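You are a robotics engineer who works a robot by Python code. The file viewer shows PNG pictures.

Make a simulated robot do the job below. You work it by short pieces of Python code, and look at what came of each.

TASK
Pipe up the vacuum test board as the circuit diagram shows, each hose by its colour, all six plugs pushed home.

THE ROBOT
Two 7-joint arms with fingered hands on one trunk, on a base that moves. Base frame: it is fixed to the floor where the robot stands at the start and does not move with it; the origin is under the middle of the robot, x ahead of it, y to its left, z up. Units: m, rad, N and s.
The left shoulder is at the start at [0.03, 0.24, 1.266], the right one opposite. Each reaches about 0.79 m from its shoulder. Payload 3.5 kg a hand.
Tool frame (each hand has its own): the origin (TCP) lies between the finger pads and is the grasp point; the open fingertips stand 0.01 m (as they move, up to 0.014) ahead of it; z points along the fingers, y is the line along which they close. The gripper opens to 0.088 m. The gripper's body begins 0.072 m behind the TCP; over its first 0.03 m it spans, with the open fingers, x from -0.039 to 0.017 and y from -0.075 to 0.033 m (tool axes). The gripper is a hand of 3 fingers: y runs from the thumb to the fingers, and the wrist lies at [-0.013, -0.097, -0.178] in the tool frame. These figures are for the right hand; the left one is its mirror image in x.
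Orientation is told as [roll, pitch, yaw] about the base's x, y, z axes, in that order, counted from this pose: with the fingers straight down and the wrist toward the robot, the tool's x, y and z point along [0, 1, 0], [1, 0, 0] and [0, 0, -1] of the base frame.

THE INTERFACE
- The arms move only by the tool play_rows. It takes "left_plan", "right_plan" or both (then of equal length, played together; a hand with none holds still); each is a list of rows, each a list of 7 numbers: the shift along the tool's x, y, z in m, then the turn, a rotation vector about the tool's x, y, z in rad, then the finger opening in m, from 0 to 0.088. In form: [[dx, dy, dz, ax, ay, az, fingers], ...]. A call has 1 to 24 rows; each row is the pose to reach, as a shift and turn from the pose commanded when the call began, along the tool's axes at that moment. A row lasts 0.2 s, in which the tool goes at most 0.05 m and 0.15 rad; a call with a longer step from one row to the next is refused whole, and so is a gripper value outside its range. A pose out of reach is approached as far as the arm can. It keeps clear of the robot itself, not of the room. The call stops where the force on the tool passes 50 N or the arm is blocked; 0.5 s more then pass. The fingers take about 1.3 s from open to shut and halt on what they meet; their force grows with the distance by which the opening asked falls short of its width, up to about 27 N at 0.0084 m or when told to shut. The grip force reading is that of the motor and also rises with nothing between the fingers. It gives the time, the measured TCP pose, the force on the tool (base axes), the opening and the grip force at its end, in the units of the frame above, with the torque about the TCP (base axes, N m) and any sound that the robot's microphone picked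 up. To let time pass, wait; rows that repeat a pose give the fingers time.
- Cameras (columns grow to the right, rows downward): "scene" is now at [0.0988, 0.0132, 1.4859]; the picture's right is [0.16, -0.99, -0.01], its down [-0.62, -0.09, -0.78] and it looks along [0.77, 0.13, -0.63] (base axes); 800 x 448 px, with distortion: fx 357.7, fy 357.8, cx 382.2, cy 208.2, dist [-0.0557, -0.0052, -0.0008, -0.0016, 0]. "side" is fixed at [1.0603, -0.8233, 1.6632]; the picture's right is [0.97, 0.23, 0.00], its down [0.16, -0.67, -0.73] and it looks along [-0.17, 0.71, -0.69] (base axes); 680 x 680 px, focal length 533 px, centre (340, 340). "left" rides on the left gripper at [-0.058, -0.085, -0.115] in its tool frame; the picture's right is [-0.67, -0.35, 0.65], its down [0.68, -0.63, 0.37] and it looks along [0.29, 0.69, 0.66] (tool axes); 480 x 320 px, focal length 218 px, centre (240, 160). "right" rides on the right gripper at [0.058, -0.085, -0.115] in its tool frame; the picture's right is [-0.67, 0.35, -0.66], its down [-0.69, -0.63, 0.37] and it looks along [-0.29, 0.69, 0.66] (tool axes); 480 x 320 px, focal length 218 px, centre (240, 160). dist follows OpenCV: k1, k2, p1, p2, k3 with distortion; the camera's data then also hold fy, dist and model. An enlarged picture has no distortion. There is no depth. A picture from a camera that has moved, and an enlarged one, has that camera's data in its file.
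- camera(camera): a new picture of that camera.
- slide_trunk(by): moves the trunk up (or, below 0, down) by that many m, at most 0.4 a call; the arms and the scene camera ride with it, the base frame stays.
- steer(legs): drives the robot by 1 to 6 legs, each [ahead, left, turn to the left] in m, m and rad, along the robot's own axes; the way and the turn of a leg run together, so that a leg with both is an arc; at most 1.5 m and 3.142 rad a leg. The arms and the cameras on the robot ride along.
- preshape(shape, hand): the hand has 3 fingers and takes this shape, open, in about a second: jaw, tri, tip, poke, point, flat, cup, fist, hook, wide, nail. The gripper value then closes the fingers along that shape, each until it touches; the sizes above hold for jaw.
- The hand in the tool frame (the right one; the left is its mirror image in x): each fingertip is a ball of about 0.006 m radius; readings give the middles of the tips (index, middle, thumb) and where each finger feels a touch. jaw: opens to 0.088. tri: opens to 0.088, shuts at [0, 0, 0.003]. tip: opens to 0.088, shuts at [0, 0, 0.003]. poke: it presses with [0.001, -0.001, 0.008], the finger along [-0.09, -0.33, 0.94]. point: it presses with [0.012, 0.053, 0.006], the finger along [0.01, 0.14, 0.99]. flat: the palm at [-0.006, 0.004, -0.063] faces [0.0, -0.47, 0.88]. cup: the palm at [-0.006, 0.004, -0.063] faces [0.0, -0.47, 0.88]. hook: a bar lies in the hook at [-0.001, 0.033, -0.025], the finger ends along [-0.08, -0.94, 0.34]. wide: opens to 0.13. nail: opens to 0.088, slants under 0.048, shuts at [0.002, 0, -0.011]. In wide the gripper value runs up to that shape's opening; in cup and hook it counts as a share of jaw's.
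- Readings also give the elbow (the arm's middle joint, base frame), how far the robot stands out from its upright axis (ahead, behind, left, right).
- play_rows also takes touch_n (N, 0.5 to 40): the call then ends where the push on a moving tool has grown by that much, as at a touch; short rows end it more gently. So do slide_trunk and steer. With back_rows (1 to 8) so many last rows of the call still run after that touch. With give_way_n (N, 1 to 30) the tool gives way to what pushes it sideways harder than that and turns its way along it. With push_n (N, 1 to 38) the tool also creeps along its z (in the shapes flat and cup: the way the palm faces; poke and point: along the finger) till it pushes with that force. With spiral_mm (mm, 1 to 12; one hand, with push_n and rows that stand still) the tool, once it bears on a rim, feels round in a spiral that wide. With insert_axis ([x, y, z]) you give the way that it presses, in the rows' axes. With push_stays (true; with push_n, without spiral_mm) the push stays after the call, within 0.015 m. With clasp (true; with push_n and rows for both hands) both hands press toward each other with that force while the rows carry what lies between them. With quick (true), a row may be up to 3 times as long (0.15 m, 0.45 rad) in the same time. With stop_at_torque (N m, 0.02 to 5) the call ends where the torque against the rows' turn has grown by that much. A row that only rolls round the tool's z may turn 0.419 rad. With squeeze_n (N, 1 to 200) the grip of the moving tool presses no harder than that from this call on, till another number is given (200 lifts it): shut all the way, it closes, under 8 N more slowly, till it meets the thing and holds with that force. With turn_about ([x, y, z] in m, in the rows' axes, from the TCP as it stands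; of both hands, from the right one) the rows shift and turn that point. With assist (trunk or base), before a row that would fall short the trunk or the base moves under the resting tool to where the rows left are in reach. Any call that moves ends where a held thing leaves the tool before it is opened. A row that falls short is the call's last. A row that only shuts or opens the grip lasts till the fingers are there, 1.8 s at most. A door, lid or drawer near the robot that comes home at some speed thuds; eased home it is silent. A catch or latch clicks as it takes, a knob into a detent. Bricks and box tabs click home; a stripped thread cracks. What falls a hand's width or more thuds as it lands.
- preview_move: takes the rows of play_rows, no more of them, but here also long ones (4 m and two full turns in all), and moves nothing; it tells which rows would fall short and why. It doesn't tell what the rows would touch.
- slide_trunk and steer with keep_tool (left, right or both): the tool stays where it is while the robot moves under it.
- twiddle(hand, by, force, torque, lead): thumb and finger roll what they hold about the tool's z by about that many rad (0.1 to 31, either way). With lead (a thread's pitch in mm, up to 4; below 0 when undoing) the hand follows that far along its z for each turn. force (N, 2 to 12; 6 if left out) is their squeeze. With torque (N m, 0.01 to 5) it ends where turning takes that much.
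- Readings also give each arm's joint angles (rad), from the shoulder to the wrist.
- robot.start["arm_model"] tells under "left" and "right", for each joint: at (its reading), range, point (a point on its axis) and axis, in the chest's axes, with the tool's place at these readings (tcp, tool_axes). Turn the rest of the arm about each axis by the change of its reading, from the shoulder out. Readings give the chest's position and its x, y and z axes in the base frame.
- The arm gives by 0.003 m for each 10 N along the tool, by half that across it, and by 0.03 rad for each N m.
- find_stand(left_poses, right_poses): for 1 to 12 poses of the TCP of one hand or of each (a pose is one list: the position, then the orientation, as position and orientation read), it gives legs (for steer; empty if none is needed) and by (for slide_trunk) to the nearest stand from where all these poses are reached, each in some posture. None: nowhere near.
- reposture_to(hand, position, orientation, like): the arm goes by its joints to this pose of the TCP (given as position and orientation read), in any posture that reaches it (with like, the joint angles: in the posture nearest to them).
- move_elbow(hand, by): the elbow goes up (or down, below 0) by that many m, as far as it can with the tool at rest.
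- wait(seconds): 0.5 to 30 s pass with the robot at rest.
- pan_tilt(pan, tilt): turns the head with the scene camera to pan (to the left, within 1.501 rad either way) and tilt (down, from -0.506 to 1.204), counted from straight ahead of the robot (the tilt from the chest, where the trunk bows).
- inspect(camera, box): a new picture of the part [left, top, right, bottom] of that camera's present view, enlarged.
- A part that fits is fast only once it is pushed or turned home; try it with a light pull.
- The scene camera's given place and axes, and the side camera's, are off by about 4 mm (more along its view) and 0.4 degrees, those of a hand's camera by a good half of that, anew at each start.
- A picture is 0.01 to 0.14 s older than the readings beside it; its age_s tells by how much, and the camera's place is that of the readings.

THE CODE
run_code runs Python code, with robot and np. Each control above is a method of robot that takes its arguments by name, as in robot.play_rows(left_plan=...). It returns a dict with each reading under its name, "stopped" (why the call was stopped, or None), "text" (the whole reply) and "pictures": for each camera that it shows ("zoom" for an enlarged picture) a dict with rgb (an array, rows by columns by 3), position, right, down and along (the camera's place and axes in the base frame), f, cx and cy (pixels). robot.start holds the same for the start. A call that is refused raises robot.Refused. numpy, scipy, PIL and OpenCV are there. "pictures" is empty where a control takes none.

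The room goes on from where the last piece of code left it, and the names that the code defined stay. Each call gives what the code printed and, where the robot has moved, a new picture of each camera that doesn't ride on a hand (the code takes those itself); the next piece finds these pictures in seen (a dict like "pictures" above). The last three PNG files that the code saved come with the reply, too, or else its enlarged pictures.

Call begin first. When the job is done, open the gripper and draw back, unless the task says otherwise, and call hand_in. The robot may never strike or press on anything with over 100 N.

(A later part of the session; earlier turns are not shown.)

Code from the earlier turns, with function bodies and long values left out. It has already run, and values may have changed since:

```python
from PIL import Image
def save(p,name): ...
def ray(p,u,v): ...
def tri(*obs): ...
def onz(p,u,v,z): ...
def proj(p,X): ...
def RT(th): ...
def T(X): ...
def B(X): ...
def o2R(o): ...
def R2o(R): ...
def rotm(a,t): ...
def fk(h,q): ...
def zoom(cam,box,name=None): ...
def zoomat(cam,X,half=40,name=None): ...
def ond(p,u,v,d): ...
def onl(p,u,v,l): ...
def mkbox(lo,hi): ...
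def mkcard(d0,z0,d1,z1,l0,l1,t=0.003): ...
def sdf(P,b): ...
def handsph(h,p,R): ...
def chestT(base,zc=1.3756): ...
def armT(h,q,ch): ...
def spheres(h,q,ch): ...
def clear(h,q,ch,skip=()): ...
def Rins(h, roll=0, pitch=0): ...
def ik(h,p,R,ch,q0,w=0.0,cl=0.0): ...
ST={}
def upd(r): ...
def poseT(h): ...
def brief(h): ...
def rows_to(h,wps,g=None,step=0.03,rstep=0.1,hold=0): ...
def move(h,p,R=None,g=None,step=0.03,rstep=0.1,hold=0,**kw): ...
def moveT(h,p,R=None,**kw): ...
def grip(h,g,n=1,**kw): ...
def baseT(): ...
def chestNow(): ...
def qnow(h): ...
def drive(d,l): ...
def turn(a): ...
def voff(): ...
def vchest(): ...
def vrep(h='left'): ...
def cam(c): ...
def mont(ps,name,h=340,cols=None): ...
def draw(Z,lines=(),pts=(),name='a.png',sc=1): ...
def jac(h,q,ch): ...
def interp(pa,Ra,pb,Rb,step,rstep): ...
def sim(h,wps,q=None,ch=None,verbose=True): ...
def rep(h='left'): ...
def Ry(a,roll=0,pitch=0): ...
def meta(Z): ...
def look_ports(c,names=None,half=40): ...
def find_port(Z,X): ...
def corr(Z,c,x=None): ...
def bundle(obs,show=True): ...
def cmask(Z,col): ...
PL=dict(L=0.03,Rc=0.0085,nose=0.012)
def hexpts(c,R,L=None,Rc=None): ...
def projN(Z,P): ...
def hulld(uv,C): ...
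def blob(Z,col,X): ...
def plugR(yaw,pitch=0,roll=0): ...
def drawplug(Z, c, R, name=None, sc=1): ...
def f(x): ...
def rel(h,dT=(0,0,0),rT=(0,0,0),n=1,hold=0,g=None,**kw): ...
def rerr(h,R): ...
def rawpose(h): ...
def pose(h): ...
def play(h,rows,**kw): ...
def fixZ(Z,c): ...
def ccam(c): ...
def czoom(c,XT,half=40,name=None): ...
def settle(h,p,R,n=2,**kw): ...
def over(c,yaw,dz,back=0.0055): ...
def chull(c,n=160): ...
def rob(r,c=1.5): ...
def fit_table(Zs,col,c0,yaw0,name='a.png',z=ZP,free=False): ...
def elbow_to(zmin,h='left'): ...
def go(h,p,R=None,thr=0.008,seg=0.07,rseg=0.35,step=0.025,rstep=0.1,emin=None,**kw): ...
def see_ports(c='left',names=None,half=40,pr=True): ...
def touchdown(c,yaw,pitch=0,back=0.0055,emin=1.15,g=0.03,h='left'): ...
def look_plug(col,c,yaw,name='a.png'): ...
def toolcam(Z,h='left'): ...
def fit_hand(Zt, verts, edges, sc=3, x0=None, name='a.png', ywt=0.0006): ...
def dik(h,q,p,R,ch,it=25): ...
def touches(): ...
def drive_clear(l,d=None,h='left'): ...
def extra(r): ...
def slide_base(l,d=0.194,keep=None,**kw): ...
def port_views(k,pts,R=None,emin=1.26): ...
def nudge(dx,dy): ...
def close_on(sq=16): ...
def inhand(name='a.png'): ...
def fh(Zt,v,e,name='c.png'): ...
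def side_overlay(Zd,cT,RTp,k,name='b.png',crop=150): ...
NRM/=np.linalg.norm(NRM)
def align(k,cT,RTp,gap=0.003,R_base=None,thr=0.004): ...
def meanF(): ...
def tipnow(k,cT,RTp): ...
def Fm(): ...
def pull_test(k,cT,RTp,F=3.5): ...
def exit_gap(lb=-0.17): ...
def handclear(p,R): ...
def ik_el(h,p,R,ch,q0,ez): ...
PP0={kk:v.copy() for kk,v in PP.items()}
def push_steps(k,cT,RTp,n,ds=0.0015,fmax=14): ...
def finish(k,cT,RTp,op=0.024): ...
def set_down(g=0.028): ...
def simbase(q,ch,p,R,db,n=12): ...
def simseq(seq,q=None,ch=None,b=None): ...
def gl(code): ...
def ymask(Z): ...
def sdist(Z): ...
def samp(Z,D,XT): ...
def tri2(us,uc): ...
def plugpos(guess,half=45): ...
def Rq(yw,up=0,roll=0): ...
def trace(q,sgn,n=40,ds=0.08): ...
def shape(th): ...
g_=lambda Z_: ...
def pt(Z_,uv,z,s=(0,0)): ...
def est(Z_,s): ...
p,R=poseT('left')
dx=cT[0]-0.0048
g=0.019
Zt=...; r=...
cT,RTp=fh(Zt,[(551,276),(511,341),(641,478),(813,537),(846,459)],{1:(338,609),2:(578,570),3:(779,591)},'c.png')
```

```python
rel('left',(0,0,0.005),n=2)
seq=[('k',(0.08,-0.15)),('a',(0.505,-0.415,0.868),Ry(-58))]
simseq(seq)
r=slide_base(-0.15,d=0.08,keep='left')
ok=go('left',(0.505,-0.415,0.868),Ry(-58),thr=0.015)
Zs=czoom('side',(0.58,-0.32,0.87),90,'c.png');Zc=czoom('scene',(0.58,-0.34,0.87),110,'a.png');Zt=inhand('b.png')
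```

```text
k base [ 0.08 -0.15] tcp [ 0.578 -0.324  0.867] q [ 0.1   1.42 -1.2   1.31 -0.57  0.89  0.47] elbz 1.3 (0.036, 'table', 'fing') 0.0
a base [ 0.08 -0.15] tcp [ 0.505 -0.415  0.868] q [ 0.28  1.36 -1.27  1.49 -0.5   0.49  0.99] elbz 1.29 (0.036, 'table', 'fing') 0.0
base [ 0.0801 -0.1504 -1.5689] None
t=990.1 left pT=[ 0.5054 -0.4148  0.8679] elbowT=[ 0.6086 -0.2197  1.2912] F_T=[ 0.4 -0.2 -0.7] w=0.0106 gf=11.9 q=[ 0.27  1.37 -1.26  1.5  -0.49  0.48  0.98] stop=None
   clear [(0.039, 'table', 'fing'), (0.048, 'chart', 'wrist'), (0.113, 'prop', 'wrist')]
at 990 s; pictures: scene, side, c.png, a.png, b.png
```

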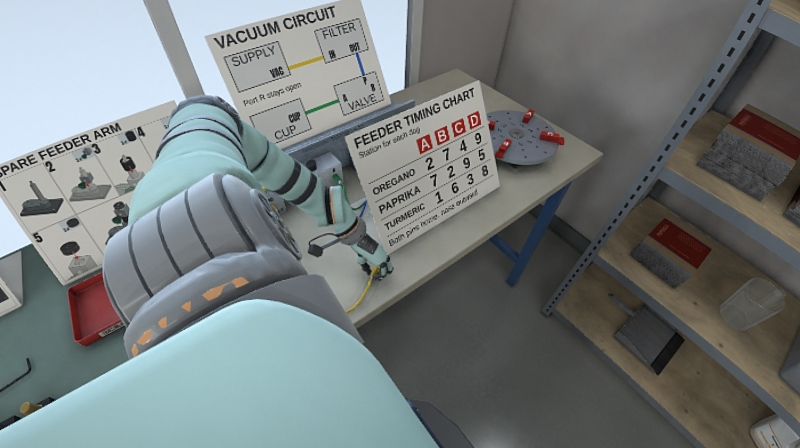

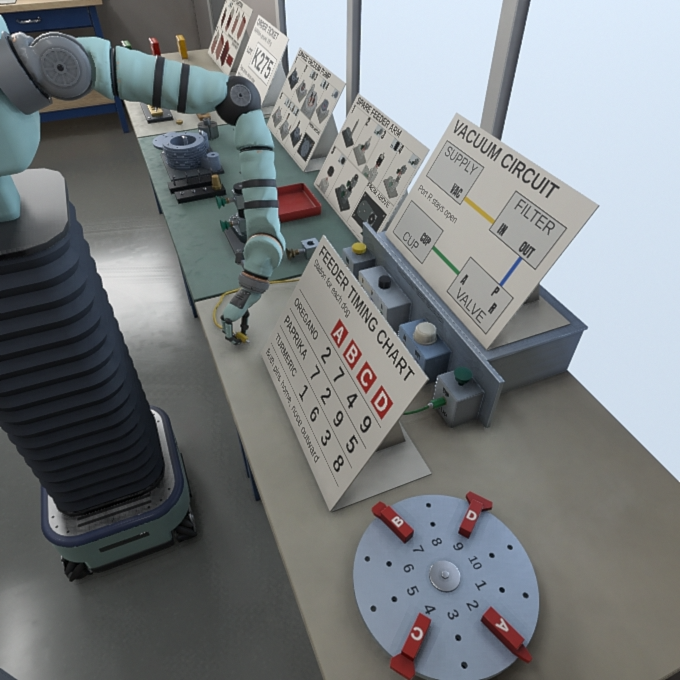

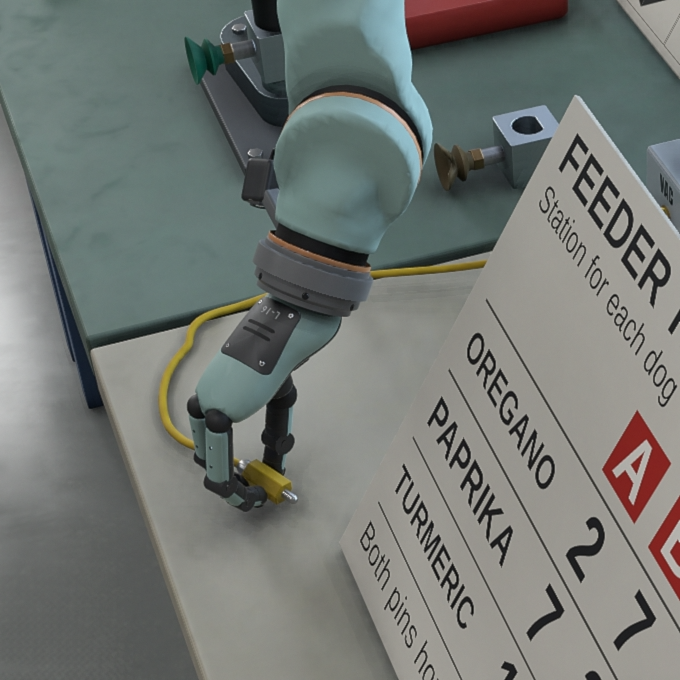

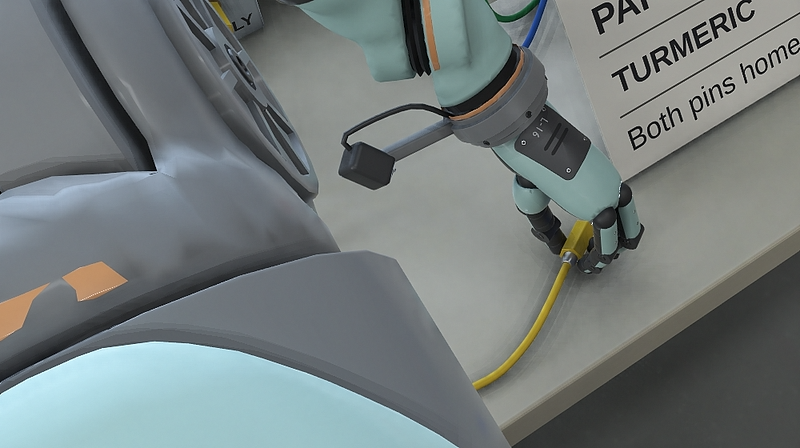

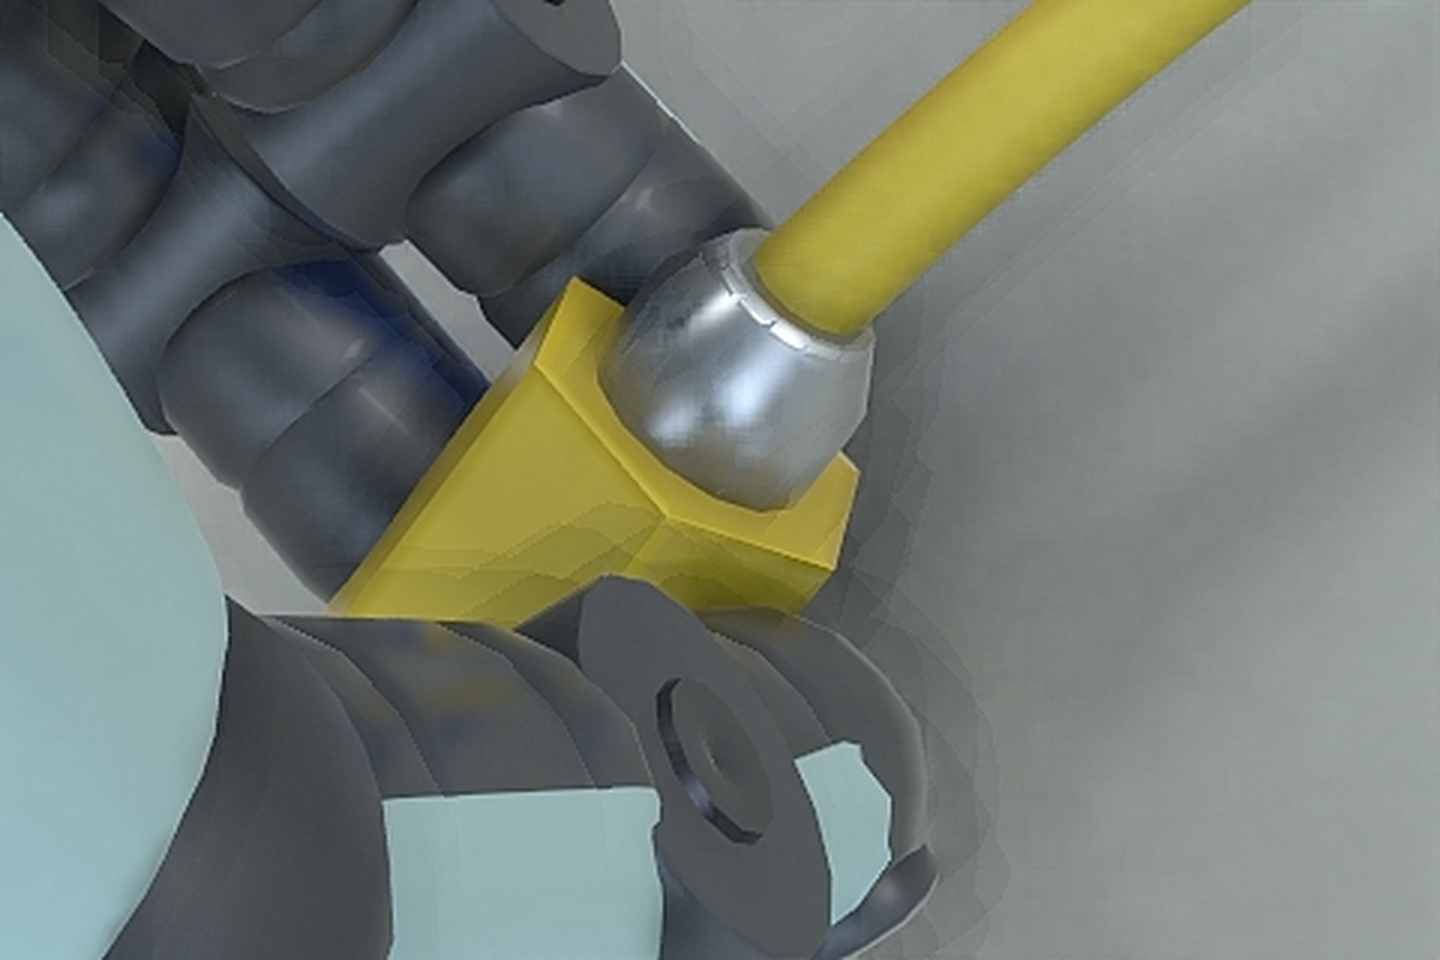

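```python
cT,RTp=fh(Zt,[(576,276),(534,363),(667,513),(835,569),(860,473)],{0:(490,386),1:(345,614),2:(618,574),3:(796,614)},None)
grip('left',0.0,n=3,squeeze_n=18);touches();print(ST['left_gripper_width'])
Zt=inhand('b.png')
```

```text
centre [ 0.0043 -0.001   0.    ] yaw,pitch,roll [ -2.3 -10.3 341.3] tip [ 0.0269 -0.0019  0.0041] res [-0.8 -0.4 -0.1 -0.8 -0.3  0.1 -0.4 -0.2 -0.2 -0.1 -0.5  0.2 -0.4 -0.5  0.5]
   tips [[-0.0064, 0.0105, 0.003], [0.0094, 0.0098, 0.0037], [0.0001, -0.0112, 0.002]] touch [[-0.0056, 0.0054, 0.0031], [0.0091, 0.0059, 0.0029], [0.0004, -0.0079, 0.0032]]
0.0094
at 991 s; pictures: scene, side, b.png
```

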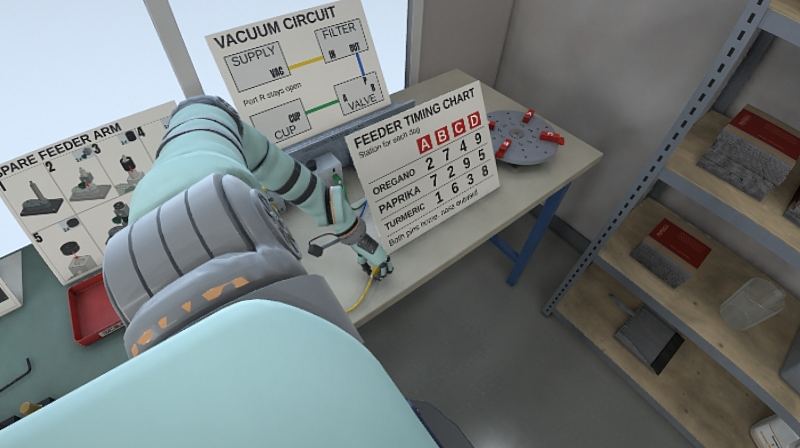

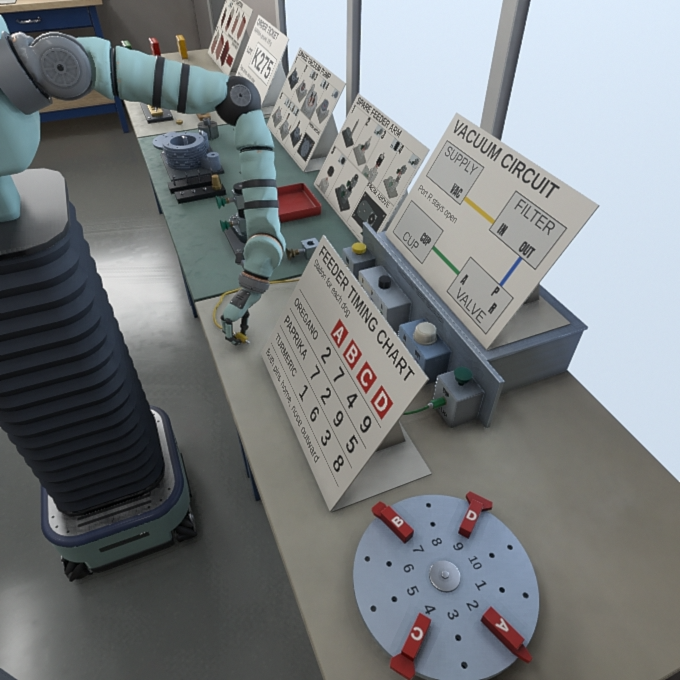

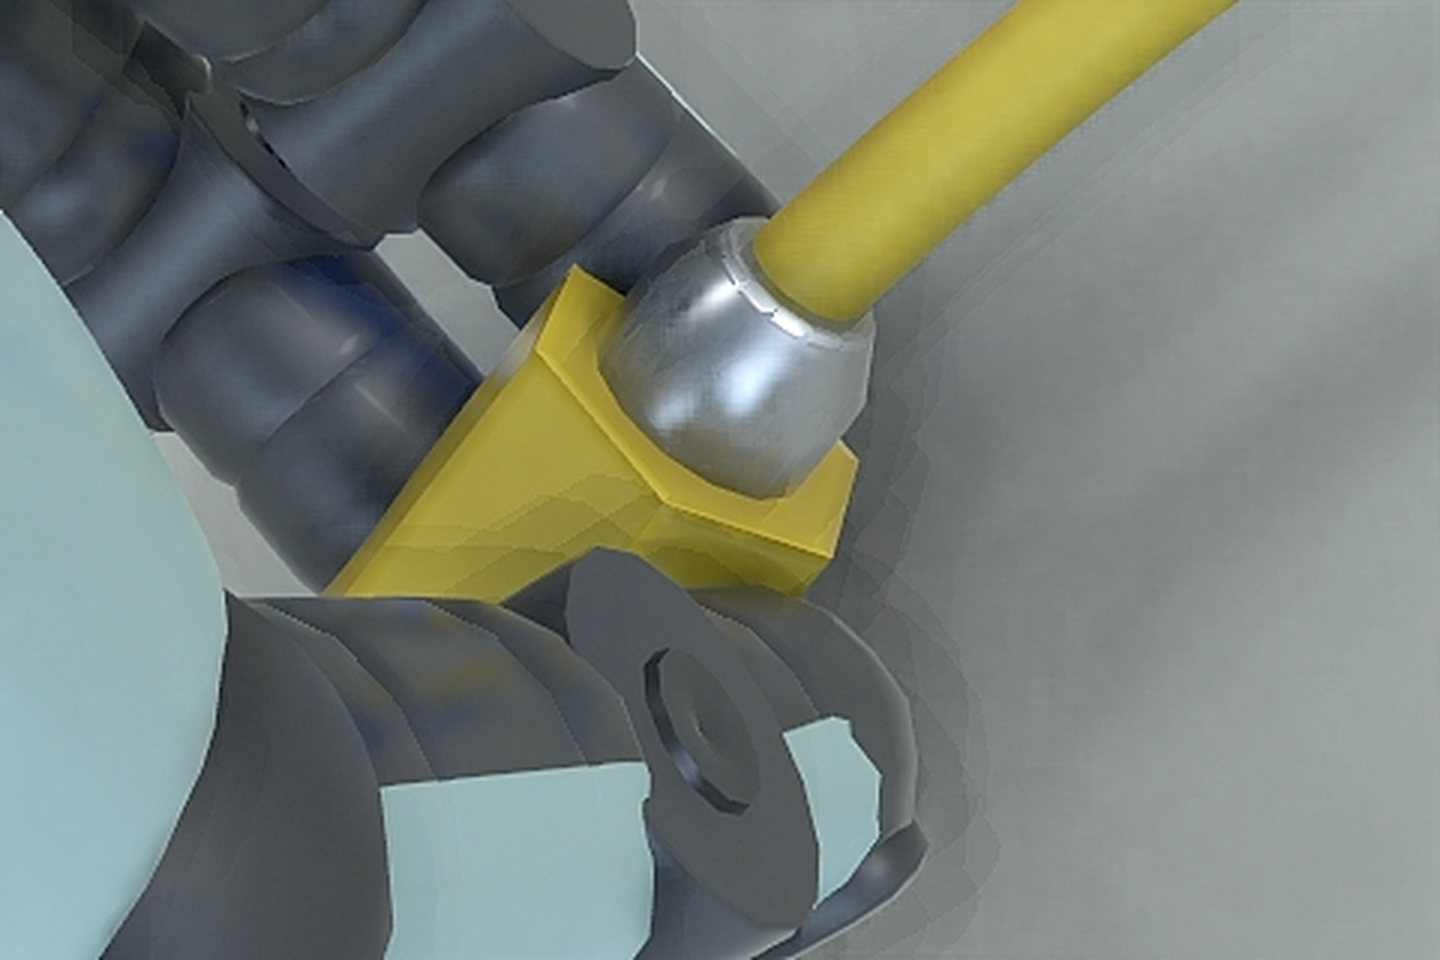

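```python
p,R=poseT('left');r=moveT('left',[p[0],p[1],0.855],R,step=0.002,touch_n=2);rep()
g=0.026
r=play('left',[[0,0,0,0,0,0,g],[-0.0005,0,0,0,0,0,g],[-0.0005,0,0,0,0,0,g]]);
Zo=inhand('a.png')
p,R=poseT('left');print(p)
r=play('left',[[0,0,0,0,0,0,0.0]]*2,squeeze_n=12);print(r['stopped'])
touches();print(ST['left_gripper_width'],ST['left_grip_force']);rep()
Zt=inhand('b.png')
```

```text
> stopped in row 7 (left hand): the force on the tool changed by as much as was asked; the commanded pose now lies on the row's line, as far along as the tool got
t=992.5 left pT=[ 0.5039 -0.4145  0.8607] elbowT=[ 0.6094 -0.2211  1.2839] F_T=[ 0.2 -0.   1.5] w=0.0089 gf=17.9 q=[ 0.26  1.35 -1.26  1.47 -0.49  0.48  0.97] stop=stopped in row 7 (left hand): the force on the tool changed by as much as was asked; the commanded pose now lies on the row's line, as far along as the tool got
   clear [(0.032, 'table', 'fing'), (0.048, 'chart', 'wrist'), (0.114, 'prop', 'wrist')]
[ 0.5044 -0.4141  0.8607]
None
   tips [[-0.0057, 0.0092, 0.0049], [0.0084, 0.0122, 0.0037], [-0.0005, -0.0124, 0.0019]] touch [[-0.0062, 0.0059, 0.0058], [0.01, 0.0071, 0.0022], [-0.0005, -0.0082, 0.0024]]
0.0112 12.0
t=995.3 left pT=[ 0.5043 -0.414   0.8607] elbowT=[ 0.6061 -0.224   1.2857] F_T=[ 0.1 -0.8  1.2] w=0.0112 gf=12.0 q=[ 0.26  1.34 -1.26  1.47 -0.49  0.49  0.97] stop=None
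   clear [(0.031, 'table', 'fing'), (0.048, 'chart', 'wrist'), (0.114, 'prop', 'wrist')]
at 995 s; pictures: scene, side, a.png, b.png
```

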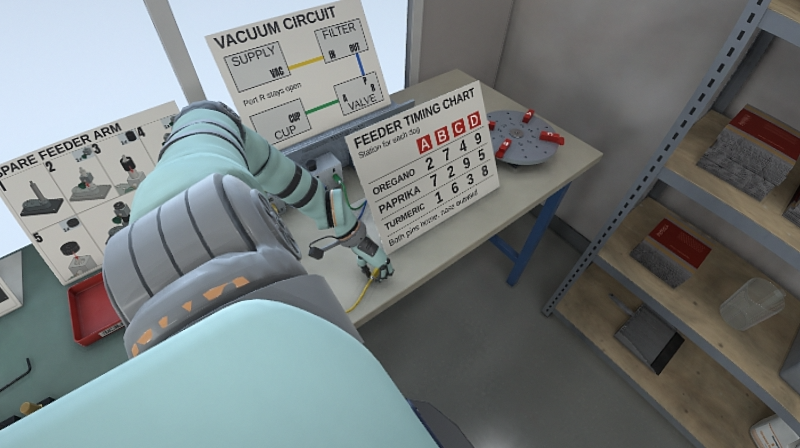

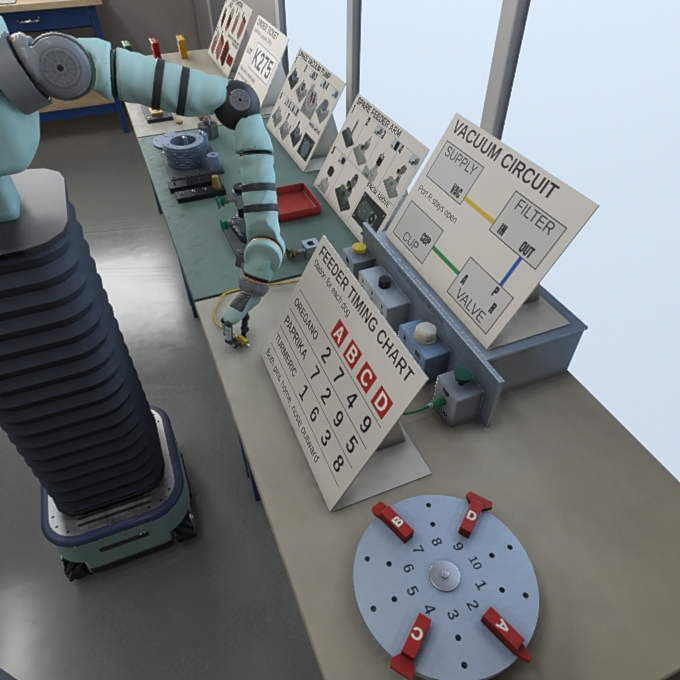

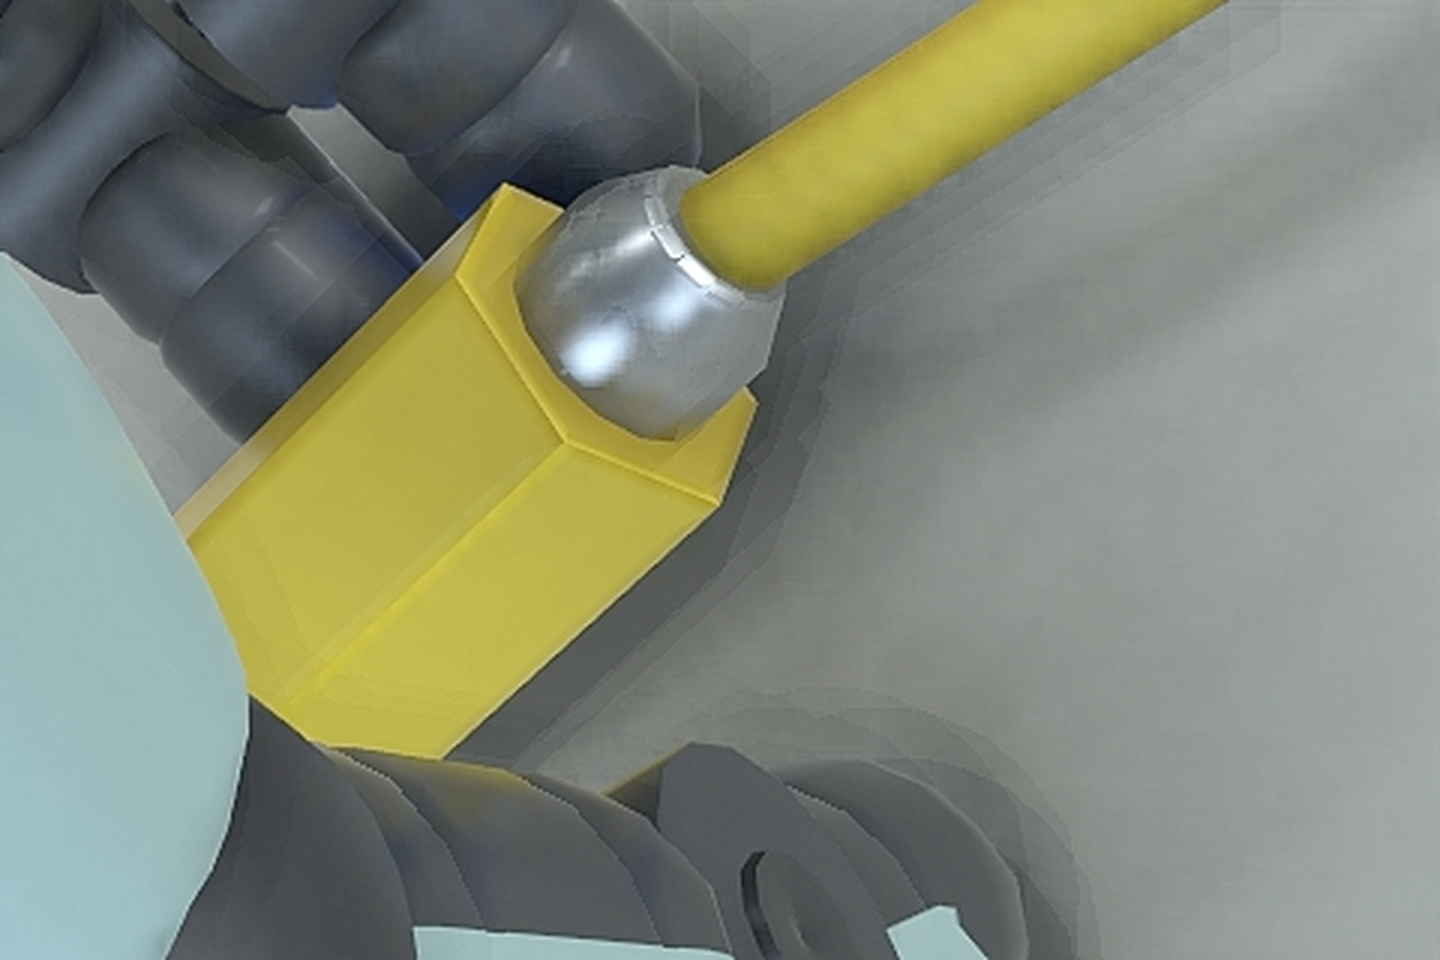

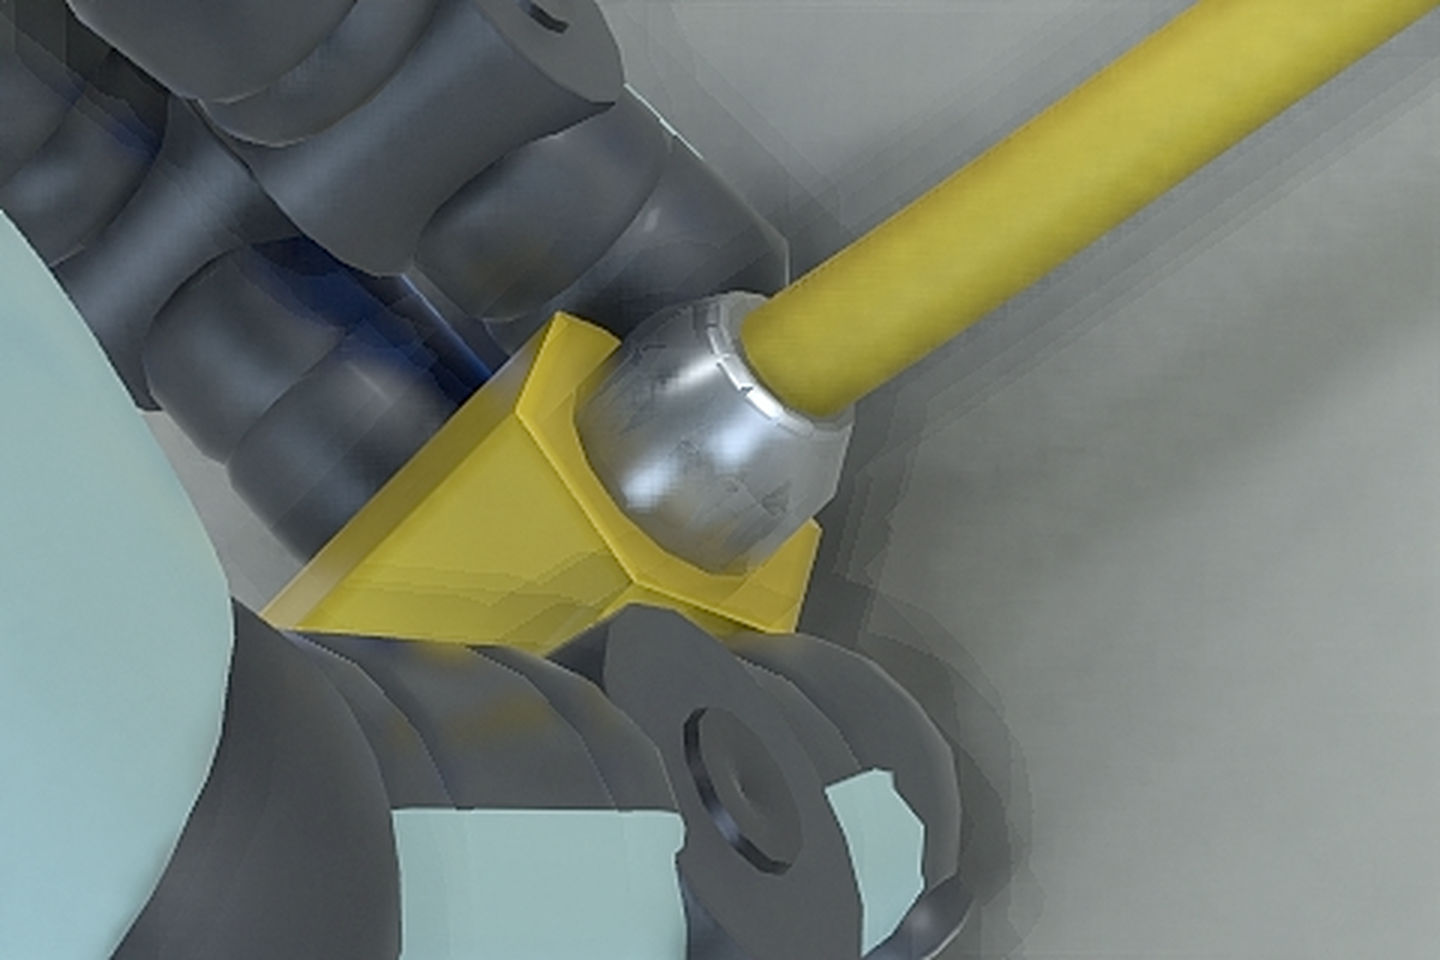

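```python
fh(Zo,[(503,183),(456,277),(566,442),(719,505),(757,403)],{0:(175,516),1:(190,543),2:(290,700),3:(442,758)},None)
cT,RTp=fh(Zt,[(557,311),(516,411),(633,583),(793,634),(822,530)],{0:(263,614),1:(300,628),2:(548,650)},'c.png')
Zs=czoom('side',poseT('left')[0],22,'a.png')
```

```text
centre [ 0.0064  0.0051 -0.0023] yaw,pitch,roll [  5.4  -7.5 -20.2] tip [0.0291 0.0073 0.0007] res [-0.  -0.6 -1.4 -1.3 -0.9  0.2  1.   0.9  1.2  0.9  1.3  3.2 -1.7 -3.2  8.9]
centre [ 0.0081  0.001  -0.0004] yaw,pitch,roll [  3.8  -7.9 -20.3] tip [0.0308 0.0026 0.0028] res [ 0.1 -0.6 -1.5 -1.6 -1.  -2.  -1.   1.1  0.2 -0.1 -0.6  1.6 -3.4  2.3]
at 995 s; pictures: c.png, a.png
```

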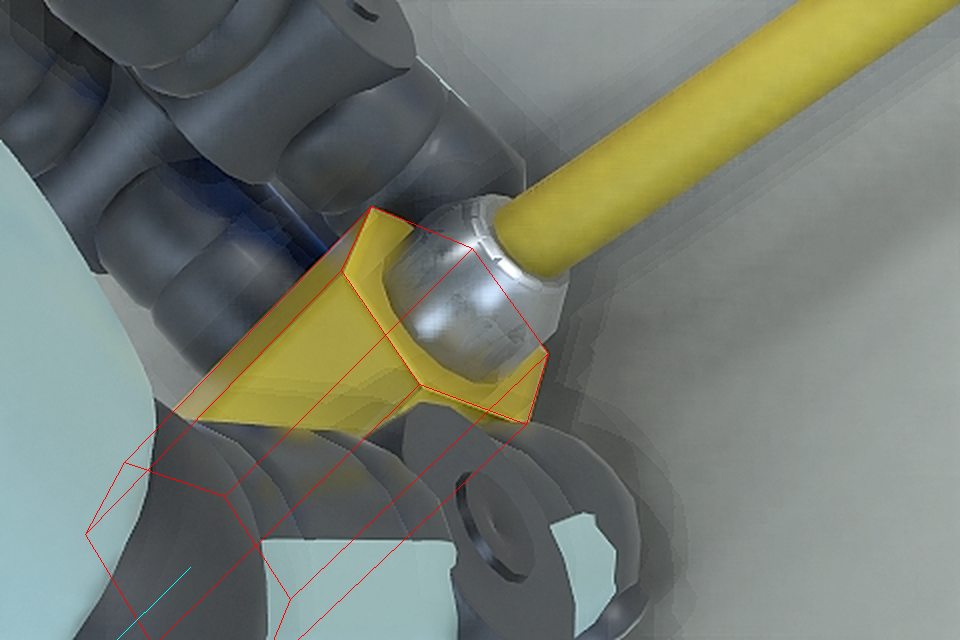

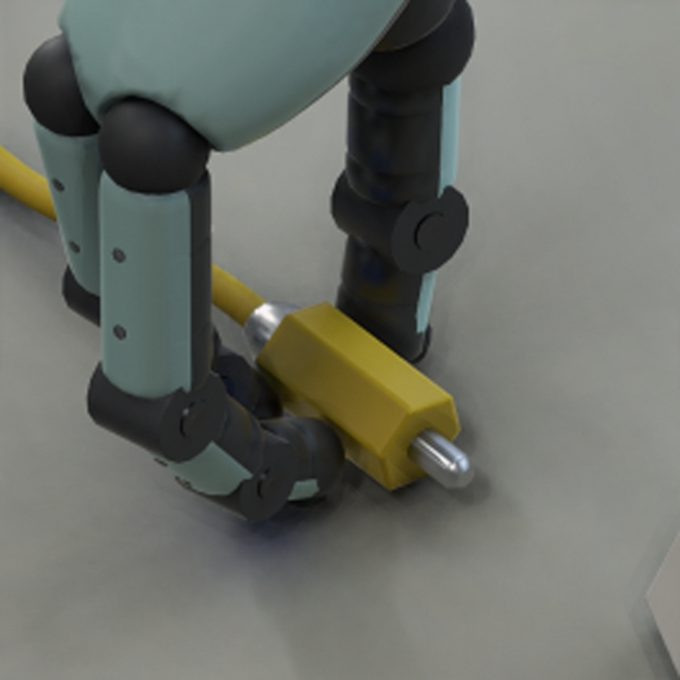

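```python
g=0.019;dx=0.004
r=play('left',[[0,0,0,0,0,0,g],[dx,0,-0.001,0,0,0,g],[dx,0,-0.001,0,0,0,0.0],[dx,0,-0.001,0,0,0,0.0]],squeeze_n=14);print(r['stopped'])
rel('left',(0,0,0.005),n=2);grip('left',0.0,n=2,squeeze_n=16)
touches();print(ST['left_gripper_width'],ST['left_grip_force']);rep()
Zt=inhand('b.png')
```

```text
None
   tips [[-0.0053, 0.0088, 0.0036], [0.009, 0.0113, 0.0028], [0.0002, -0.0126, 0.0019]] touch [[-0.0049, 0.0057, 0.0018], [0.0085, 0.0074, 0.0011], [-0.001, -0.0081, 0.0031]]
0.0104 15.7
t=998.6 left pT=[ 0.5064 -0.4174  0.8664] elbowT=[ 0.6041 -0.2218  1.2869] F_T=[-0.3 -0.5  0.2] w=0.0104 gf=15.7 q=[ 0.28  1.36 -1.26  1.48 -0.5   0.49  0.98] stop=None
   clear [(0.037, 'table', 'fing'), (0.045, 'chart', 'wrist'), (0.11, 'prop', 'wrist')]
at 999 s; pictures: scene, side, b.png
```

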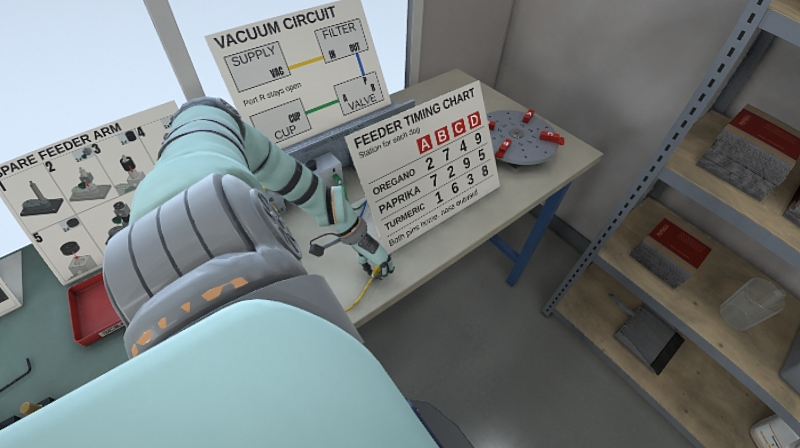

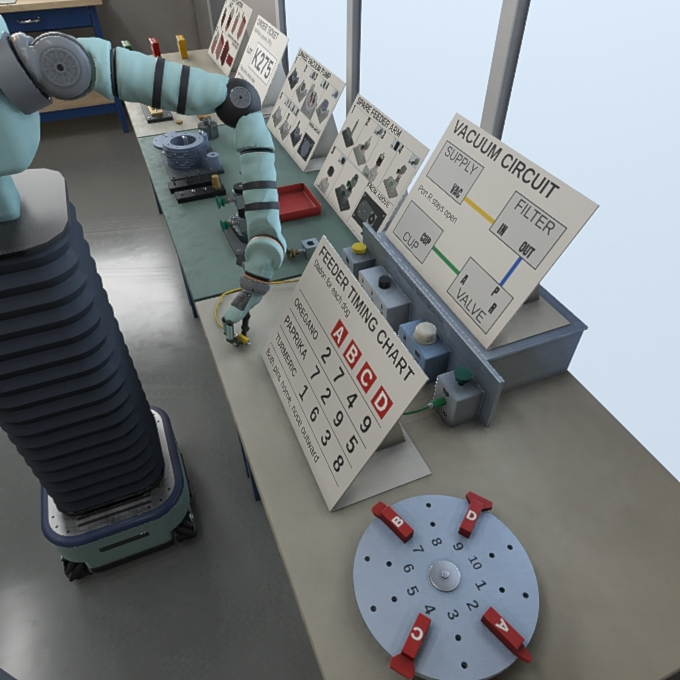

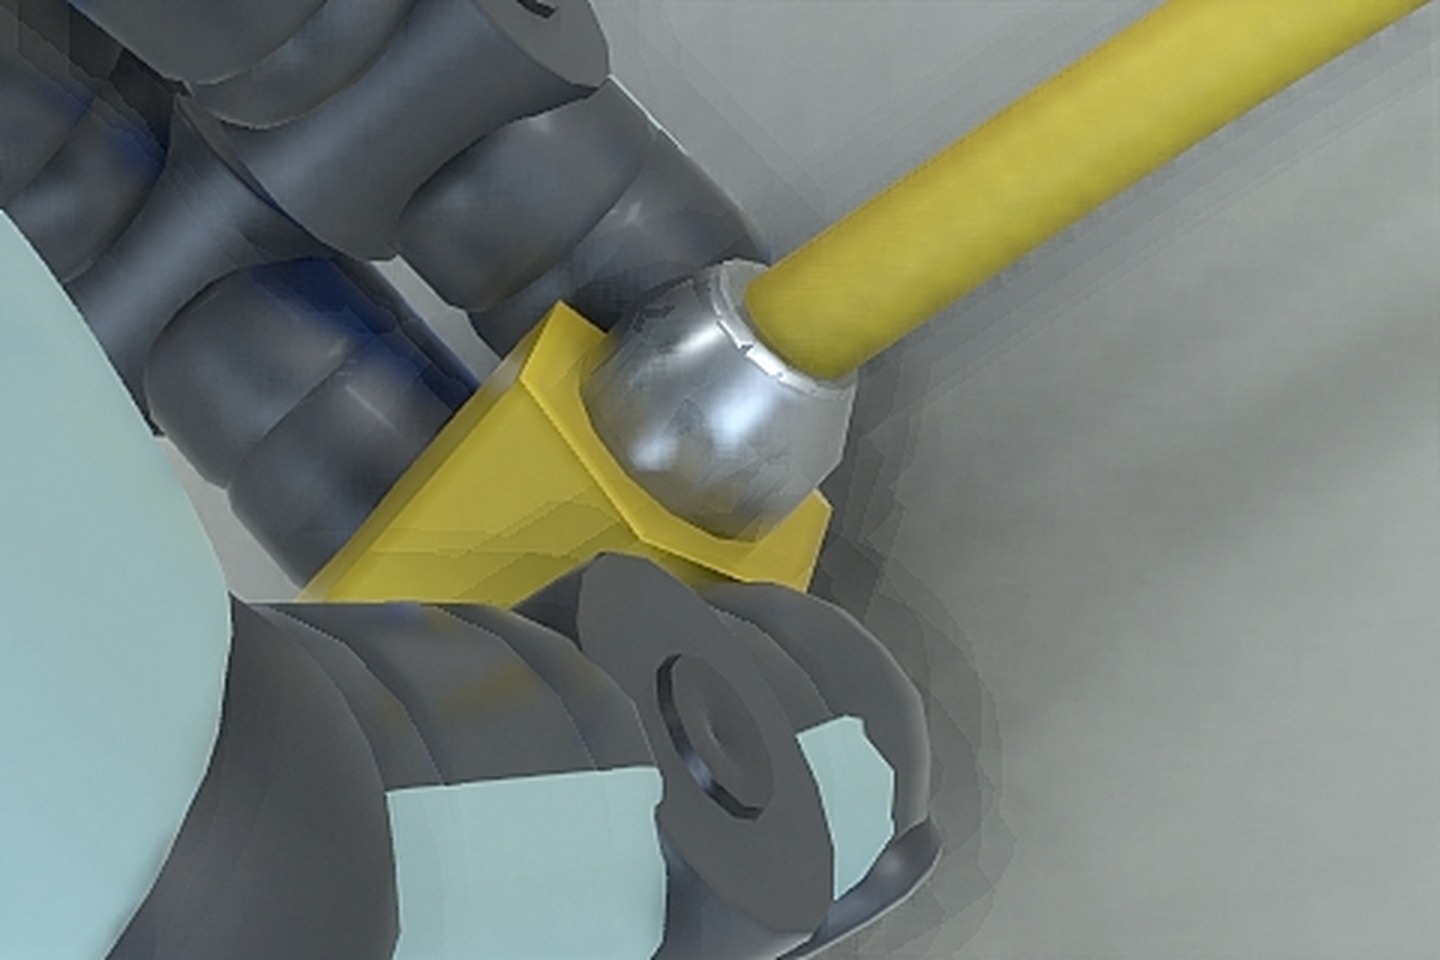

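```python
cT,RTp=fh(Zt,[(560,300),(520,381),(640,541),(804,600),(832,508)],{0:(300,596),1:(322,602),2:(620,552)},None)
def alignR(RTp,Rb=None):
    Rb=Ry(0) if Rb is None else Rb;a=Rb@RTp[:,0];w=np.cross(a,NRM);return rotm(w/np.linalg.norm(w),np.arcsin(np.linalg.norm(w)))@Rb
Rn=alignR(RTp);tip=cT+RTp[:,0]*(PL['L']/2+PL['nose'])
seq=[('a',(0.56,-0.37,0.91),Ry(-50)),('k',(0.17,-0.14)),('a',(0.68,-0.36,0.95),Ry(-42)),('a',(0.757,-0.40,0.955),Ry(-40)),('b',(0.19,-0.32)),('a',(0.765,-0.60,0.94),Ry(-20)),('a',PP0['IN']+[-0.04,0,0.01],Rn),('a',PP0['IN']-NRM*0.003-Rn@tip,Rn),('a',PP0['IN']+NRM*0.012-Rn@tip,Rn)]
simseq(seq)
seq=[('a',(0.56,-0.37,0.91),Ry(-50)),('k',(0.194,-0.13)),('a',(0.68,-0.35,0.95),Ry(-42)),('a',(0.76,-0.37,0.95),Ry(-38)),('b',(0.194,-0.33)),('a',(0.765,-0.595,0.94),Ry(-20)),('a',PP0['IN']+[-0.04,0,0.01],Rn),('a',PP0['IN']-NRM*0.003-Rn@tip,Rn),('a',PP0['IN']+NRM*0.012-Rn@tip,Rn)]
simseq(seq)
```

```text
centre [ 0.0054 -0.0006 -0.0005] yaw,pitch,roll [ -0.5  -7.5 342.4] tip [ 0.0282 -0.0008  0.0025] res [-0.3 -2.  -1.5 -1.7 -0.6 -1.5 -1.2  1.  -0.5  0.7 -0.7  0.1 -2.1  1.1]
a base [ 0.08 -0.15] tcp [ 0.56 -0.37  0.91] q [ 0.01  1.55 -1.06  1.58 -0.28  0.53  0.83] elbz 1.34 (0.044, 'table', 'fing') 0.0
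k base [ 0.17 -0.14] tcp [ 0.56 -0.37  0.91] q [ 0.16  1.53 -1.22  1.85 -0.3   0.17  1.07] elbz 1.33 (0.074, 'chart', 'fing') 0.0001
a base [ 0.17 -0.14] tcp [ 0.68 -0.36  0.95] q [-0.12  1.67 -0.93  1.63 -0.13  0.53  0.84] elbz 1.37 (0.066, 'chart', 'fing') 0.0
a base [ 0.17 -0.14] tcp [ 0.757 -0.4    0.955] q [ 0.09  1.56 -1.02  1.22 -0.37  0.85  0.93] elbz 1.34 (0.044, 'knobs', 'thumb') 0.0
b base [ 0.19 -0.32] tcp [ 0.777 -0.58   0.955] q [ 0.09  1.56 -1.02  1.22 -0.37  0.85  0.93] elbz 1.34 (0.033, 'knobs', 'thumb') 0
a base [ 0.19 -0.32] tcp [ 0.765 -0.6    0.94 ] q [ 0.04  1.56 -0.99  1.38 -0.13  0.44  1.2 ] elbz 1.34 (0.032, 'knobs', 'thumb') 0.0
a base [ 0.19 -0.32] tcp [ 0.771 -0.603  0.905] q [-0.11  1.44 -0.8   1.48  0.1  -0.1   1.32] elbz 1.31 (0.009, 'chart', 'fore6') 0.0
a base [ 0.19 -0.32] tcp [ 0.78  -0.603  0.893] q [-0.08  1.41 -0.83  1.4   0.08 -0.05  1.3 ] elbz 1.3 (0.014, 'chart', 'fore5') 0.0
a base [ 0.19 -0.32] tcp [ 0.795 -0.603  0.894] q [-0.05  1.41 -0.86  1.34  0.07  0.01  1.29] elbz 1.3 (0.004, 'boxes', 'fing') 0.0001
a base [ 0.08 -0.15] tcp [ 0.56 -0.37  0.91] q [ 0.01  1.55 -1.06  1.58 -0.28  0.53  0.83] elbz 1.34 (0.044, 'table', 'fing') 0.0
k base [ 0.19 -0.13] tcp [ 0.56 -0.37  0.91] q [ 0.29  1.51 -1.34  1.89 -0.31  0.08  1.17] elbz 1.33 (0.074, 'chart', 'fing') 0.0002
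a base [ 0.19 -0.13] tcp [ 0.68 -0.35  0.95] q [-0.16  1.67 -0.89  1.72 -0.13  0.43  0.89] elbz 1.38 (0.069, 'chart', 'fing') 0.0
a base [ 0.19 -0.13] tcp [ 0.76 -0.37  0.95] q [-0.04  1.6  -0.95  1.37 -0.26  0.71  0.92] elbz 1.35 (0.039, 'knobs', 'thumb') 0.0
b base [ 0.19 -0.33] tcp [ 0.76 -0.57  0.95] q [-0.04  1.6  -0.95  1.37 -0.26  0.71  0.92] elbz 1.35 (0.039, 'knobs', 'thumb') 0
a base [ 0.19 -0.33] tcp [ 0.765 -0.595  0.94 ] q [-0.04  1.58 -0.93  1.42 -0.07  0.42  1.14] elbz 1.35 (0.037, 'knobs', 'thumb') 0.0002
a base [ 0.19 -0.33] tcp [ 0.771 -0.603  0.905] q [-0.19  1.43 -0.72  1.51  0.15 -0.11  1.25] elbz 1.31 (0.009, 'chart', 'fore6') 0.0
a base [ 0.19 -0.33] tcp [ 0.78  -0.603  0.893] q [-0.15  1.4  -0.75  1.44  0.14 -0.07  1.23] elbz 1.3 (0.015, 'chart', 'fore5') 0.0
a base [ 0.19 -0.33] tcp [ 0.795 -0.603  0.894] q [-0.12  1.41 -0.79  1.38  0.13 -0.    1.21] elbz 1.3 (0.004, 'boxes', 'fing') 0.0002
at 999 s; pictures: none, as the robot has not moved
```

```python
ok=go('left',(0.56,-0.37,0.915),Ry(-48))
r=slide_base(-0.16,d=0.19,keep='left');rep()
ok=ok and go('left',(0.68,-0.375,0.95),Ry(-40),emin=1.3) and go('left',(0.76,-0.41,0.95),Ry(-35),emin=1.3)
touches();print(drive_clear(-0.33,0.19))
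P=ccam('left');Image.fromarray(P['rgb']).resize((960,640)).save('a.png')
```

```text
t=1000.4 left pT=[ 0.5597 -0.3696  0.9148] elbowT=[ 0.6218 -0.176   1.3453] F_T=[ 1.1 -0.  -0.3] w=0.0103 gf=15.9 q=[-0.02  1.57 -1.04  1.61 -0.24  0.5   0.84] stop=None
   clear [(0.076, 'chart', 'fing'), (0.086, 'table', 'fing'), (0.153, 'feeder', 'cam')]
base [ 0.1915 -0.1645 -1.5719] None
t=1003.5 left pT=[ 0.5573 -0.3697  0.9156] elbowT=[ 0.7293 -0.1902  1.3375] F_T=[-0.7  0.9 -1.1] w=0.0103 gf=16.3 q=[ 0.05  1.55 -1.15  1.96 -0.18  0.06  1.  ] stop=None
   clear [(0.077, 'chart', 'fing'), (0.086, 'table', 'fing'), (0.153, 'feeder', 'cam')]
t=1005.6 left pT=[ 0.6803 -0.3744  0.9511] elbowT=[ 0.732  -0.1681  1.381 ] F_T=[-0.4  0.1 -0.1] w=0.0103 gf=16.2 q=[-0.25  1.68 -0.82  1.73 -0.04  0.41  0.83] stop=None
   clear [(0.068, 'chart', 'fing'), (0.109, 'knobs', 'thumb'), (0.112, 'boxes', 'thumb')]
t=1007.5 left pT=[ 0.76   -0.4101  0.9502] elbowT=[ 0.7319 -0.185   1.3518] F_T=[-0.4 -0.4  0.2] w=0.0103 gf=16.1 q=[-0.02  1.6  -0.95  1.36 -0.25  0.69  0.96] stop=None
   clear [(0.041, 'knobs', 'thumb'), (0.059, 'boxes', 'thumb'), (0.065, 'diag', 'wrist')]
   tips [[-0.0053, 0.0088, 0.0036], [0.0094, 0.0103, 0.0035], [0.0003, -0.0113, 0.0016]] touch [[-0.0052, 0.0061, 0.0029], [0.0092, 0.0066, 0.0036], [-0.0004, -0.0087, 0.0019]]
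(0.041, 'knobs', 'thumb')
at 1007 s; pictures: scene, side, a.png
```

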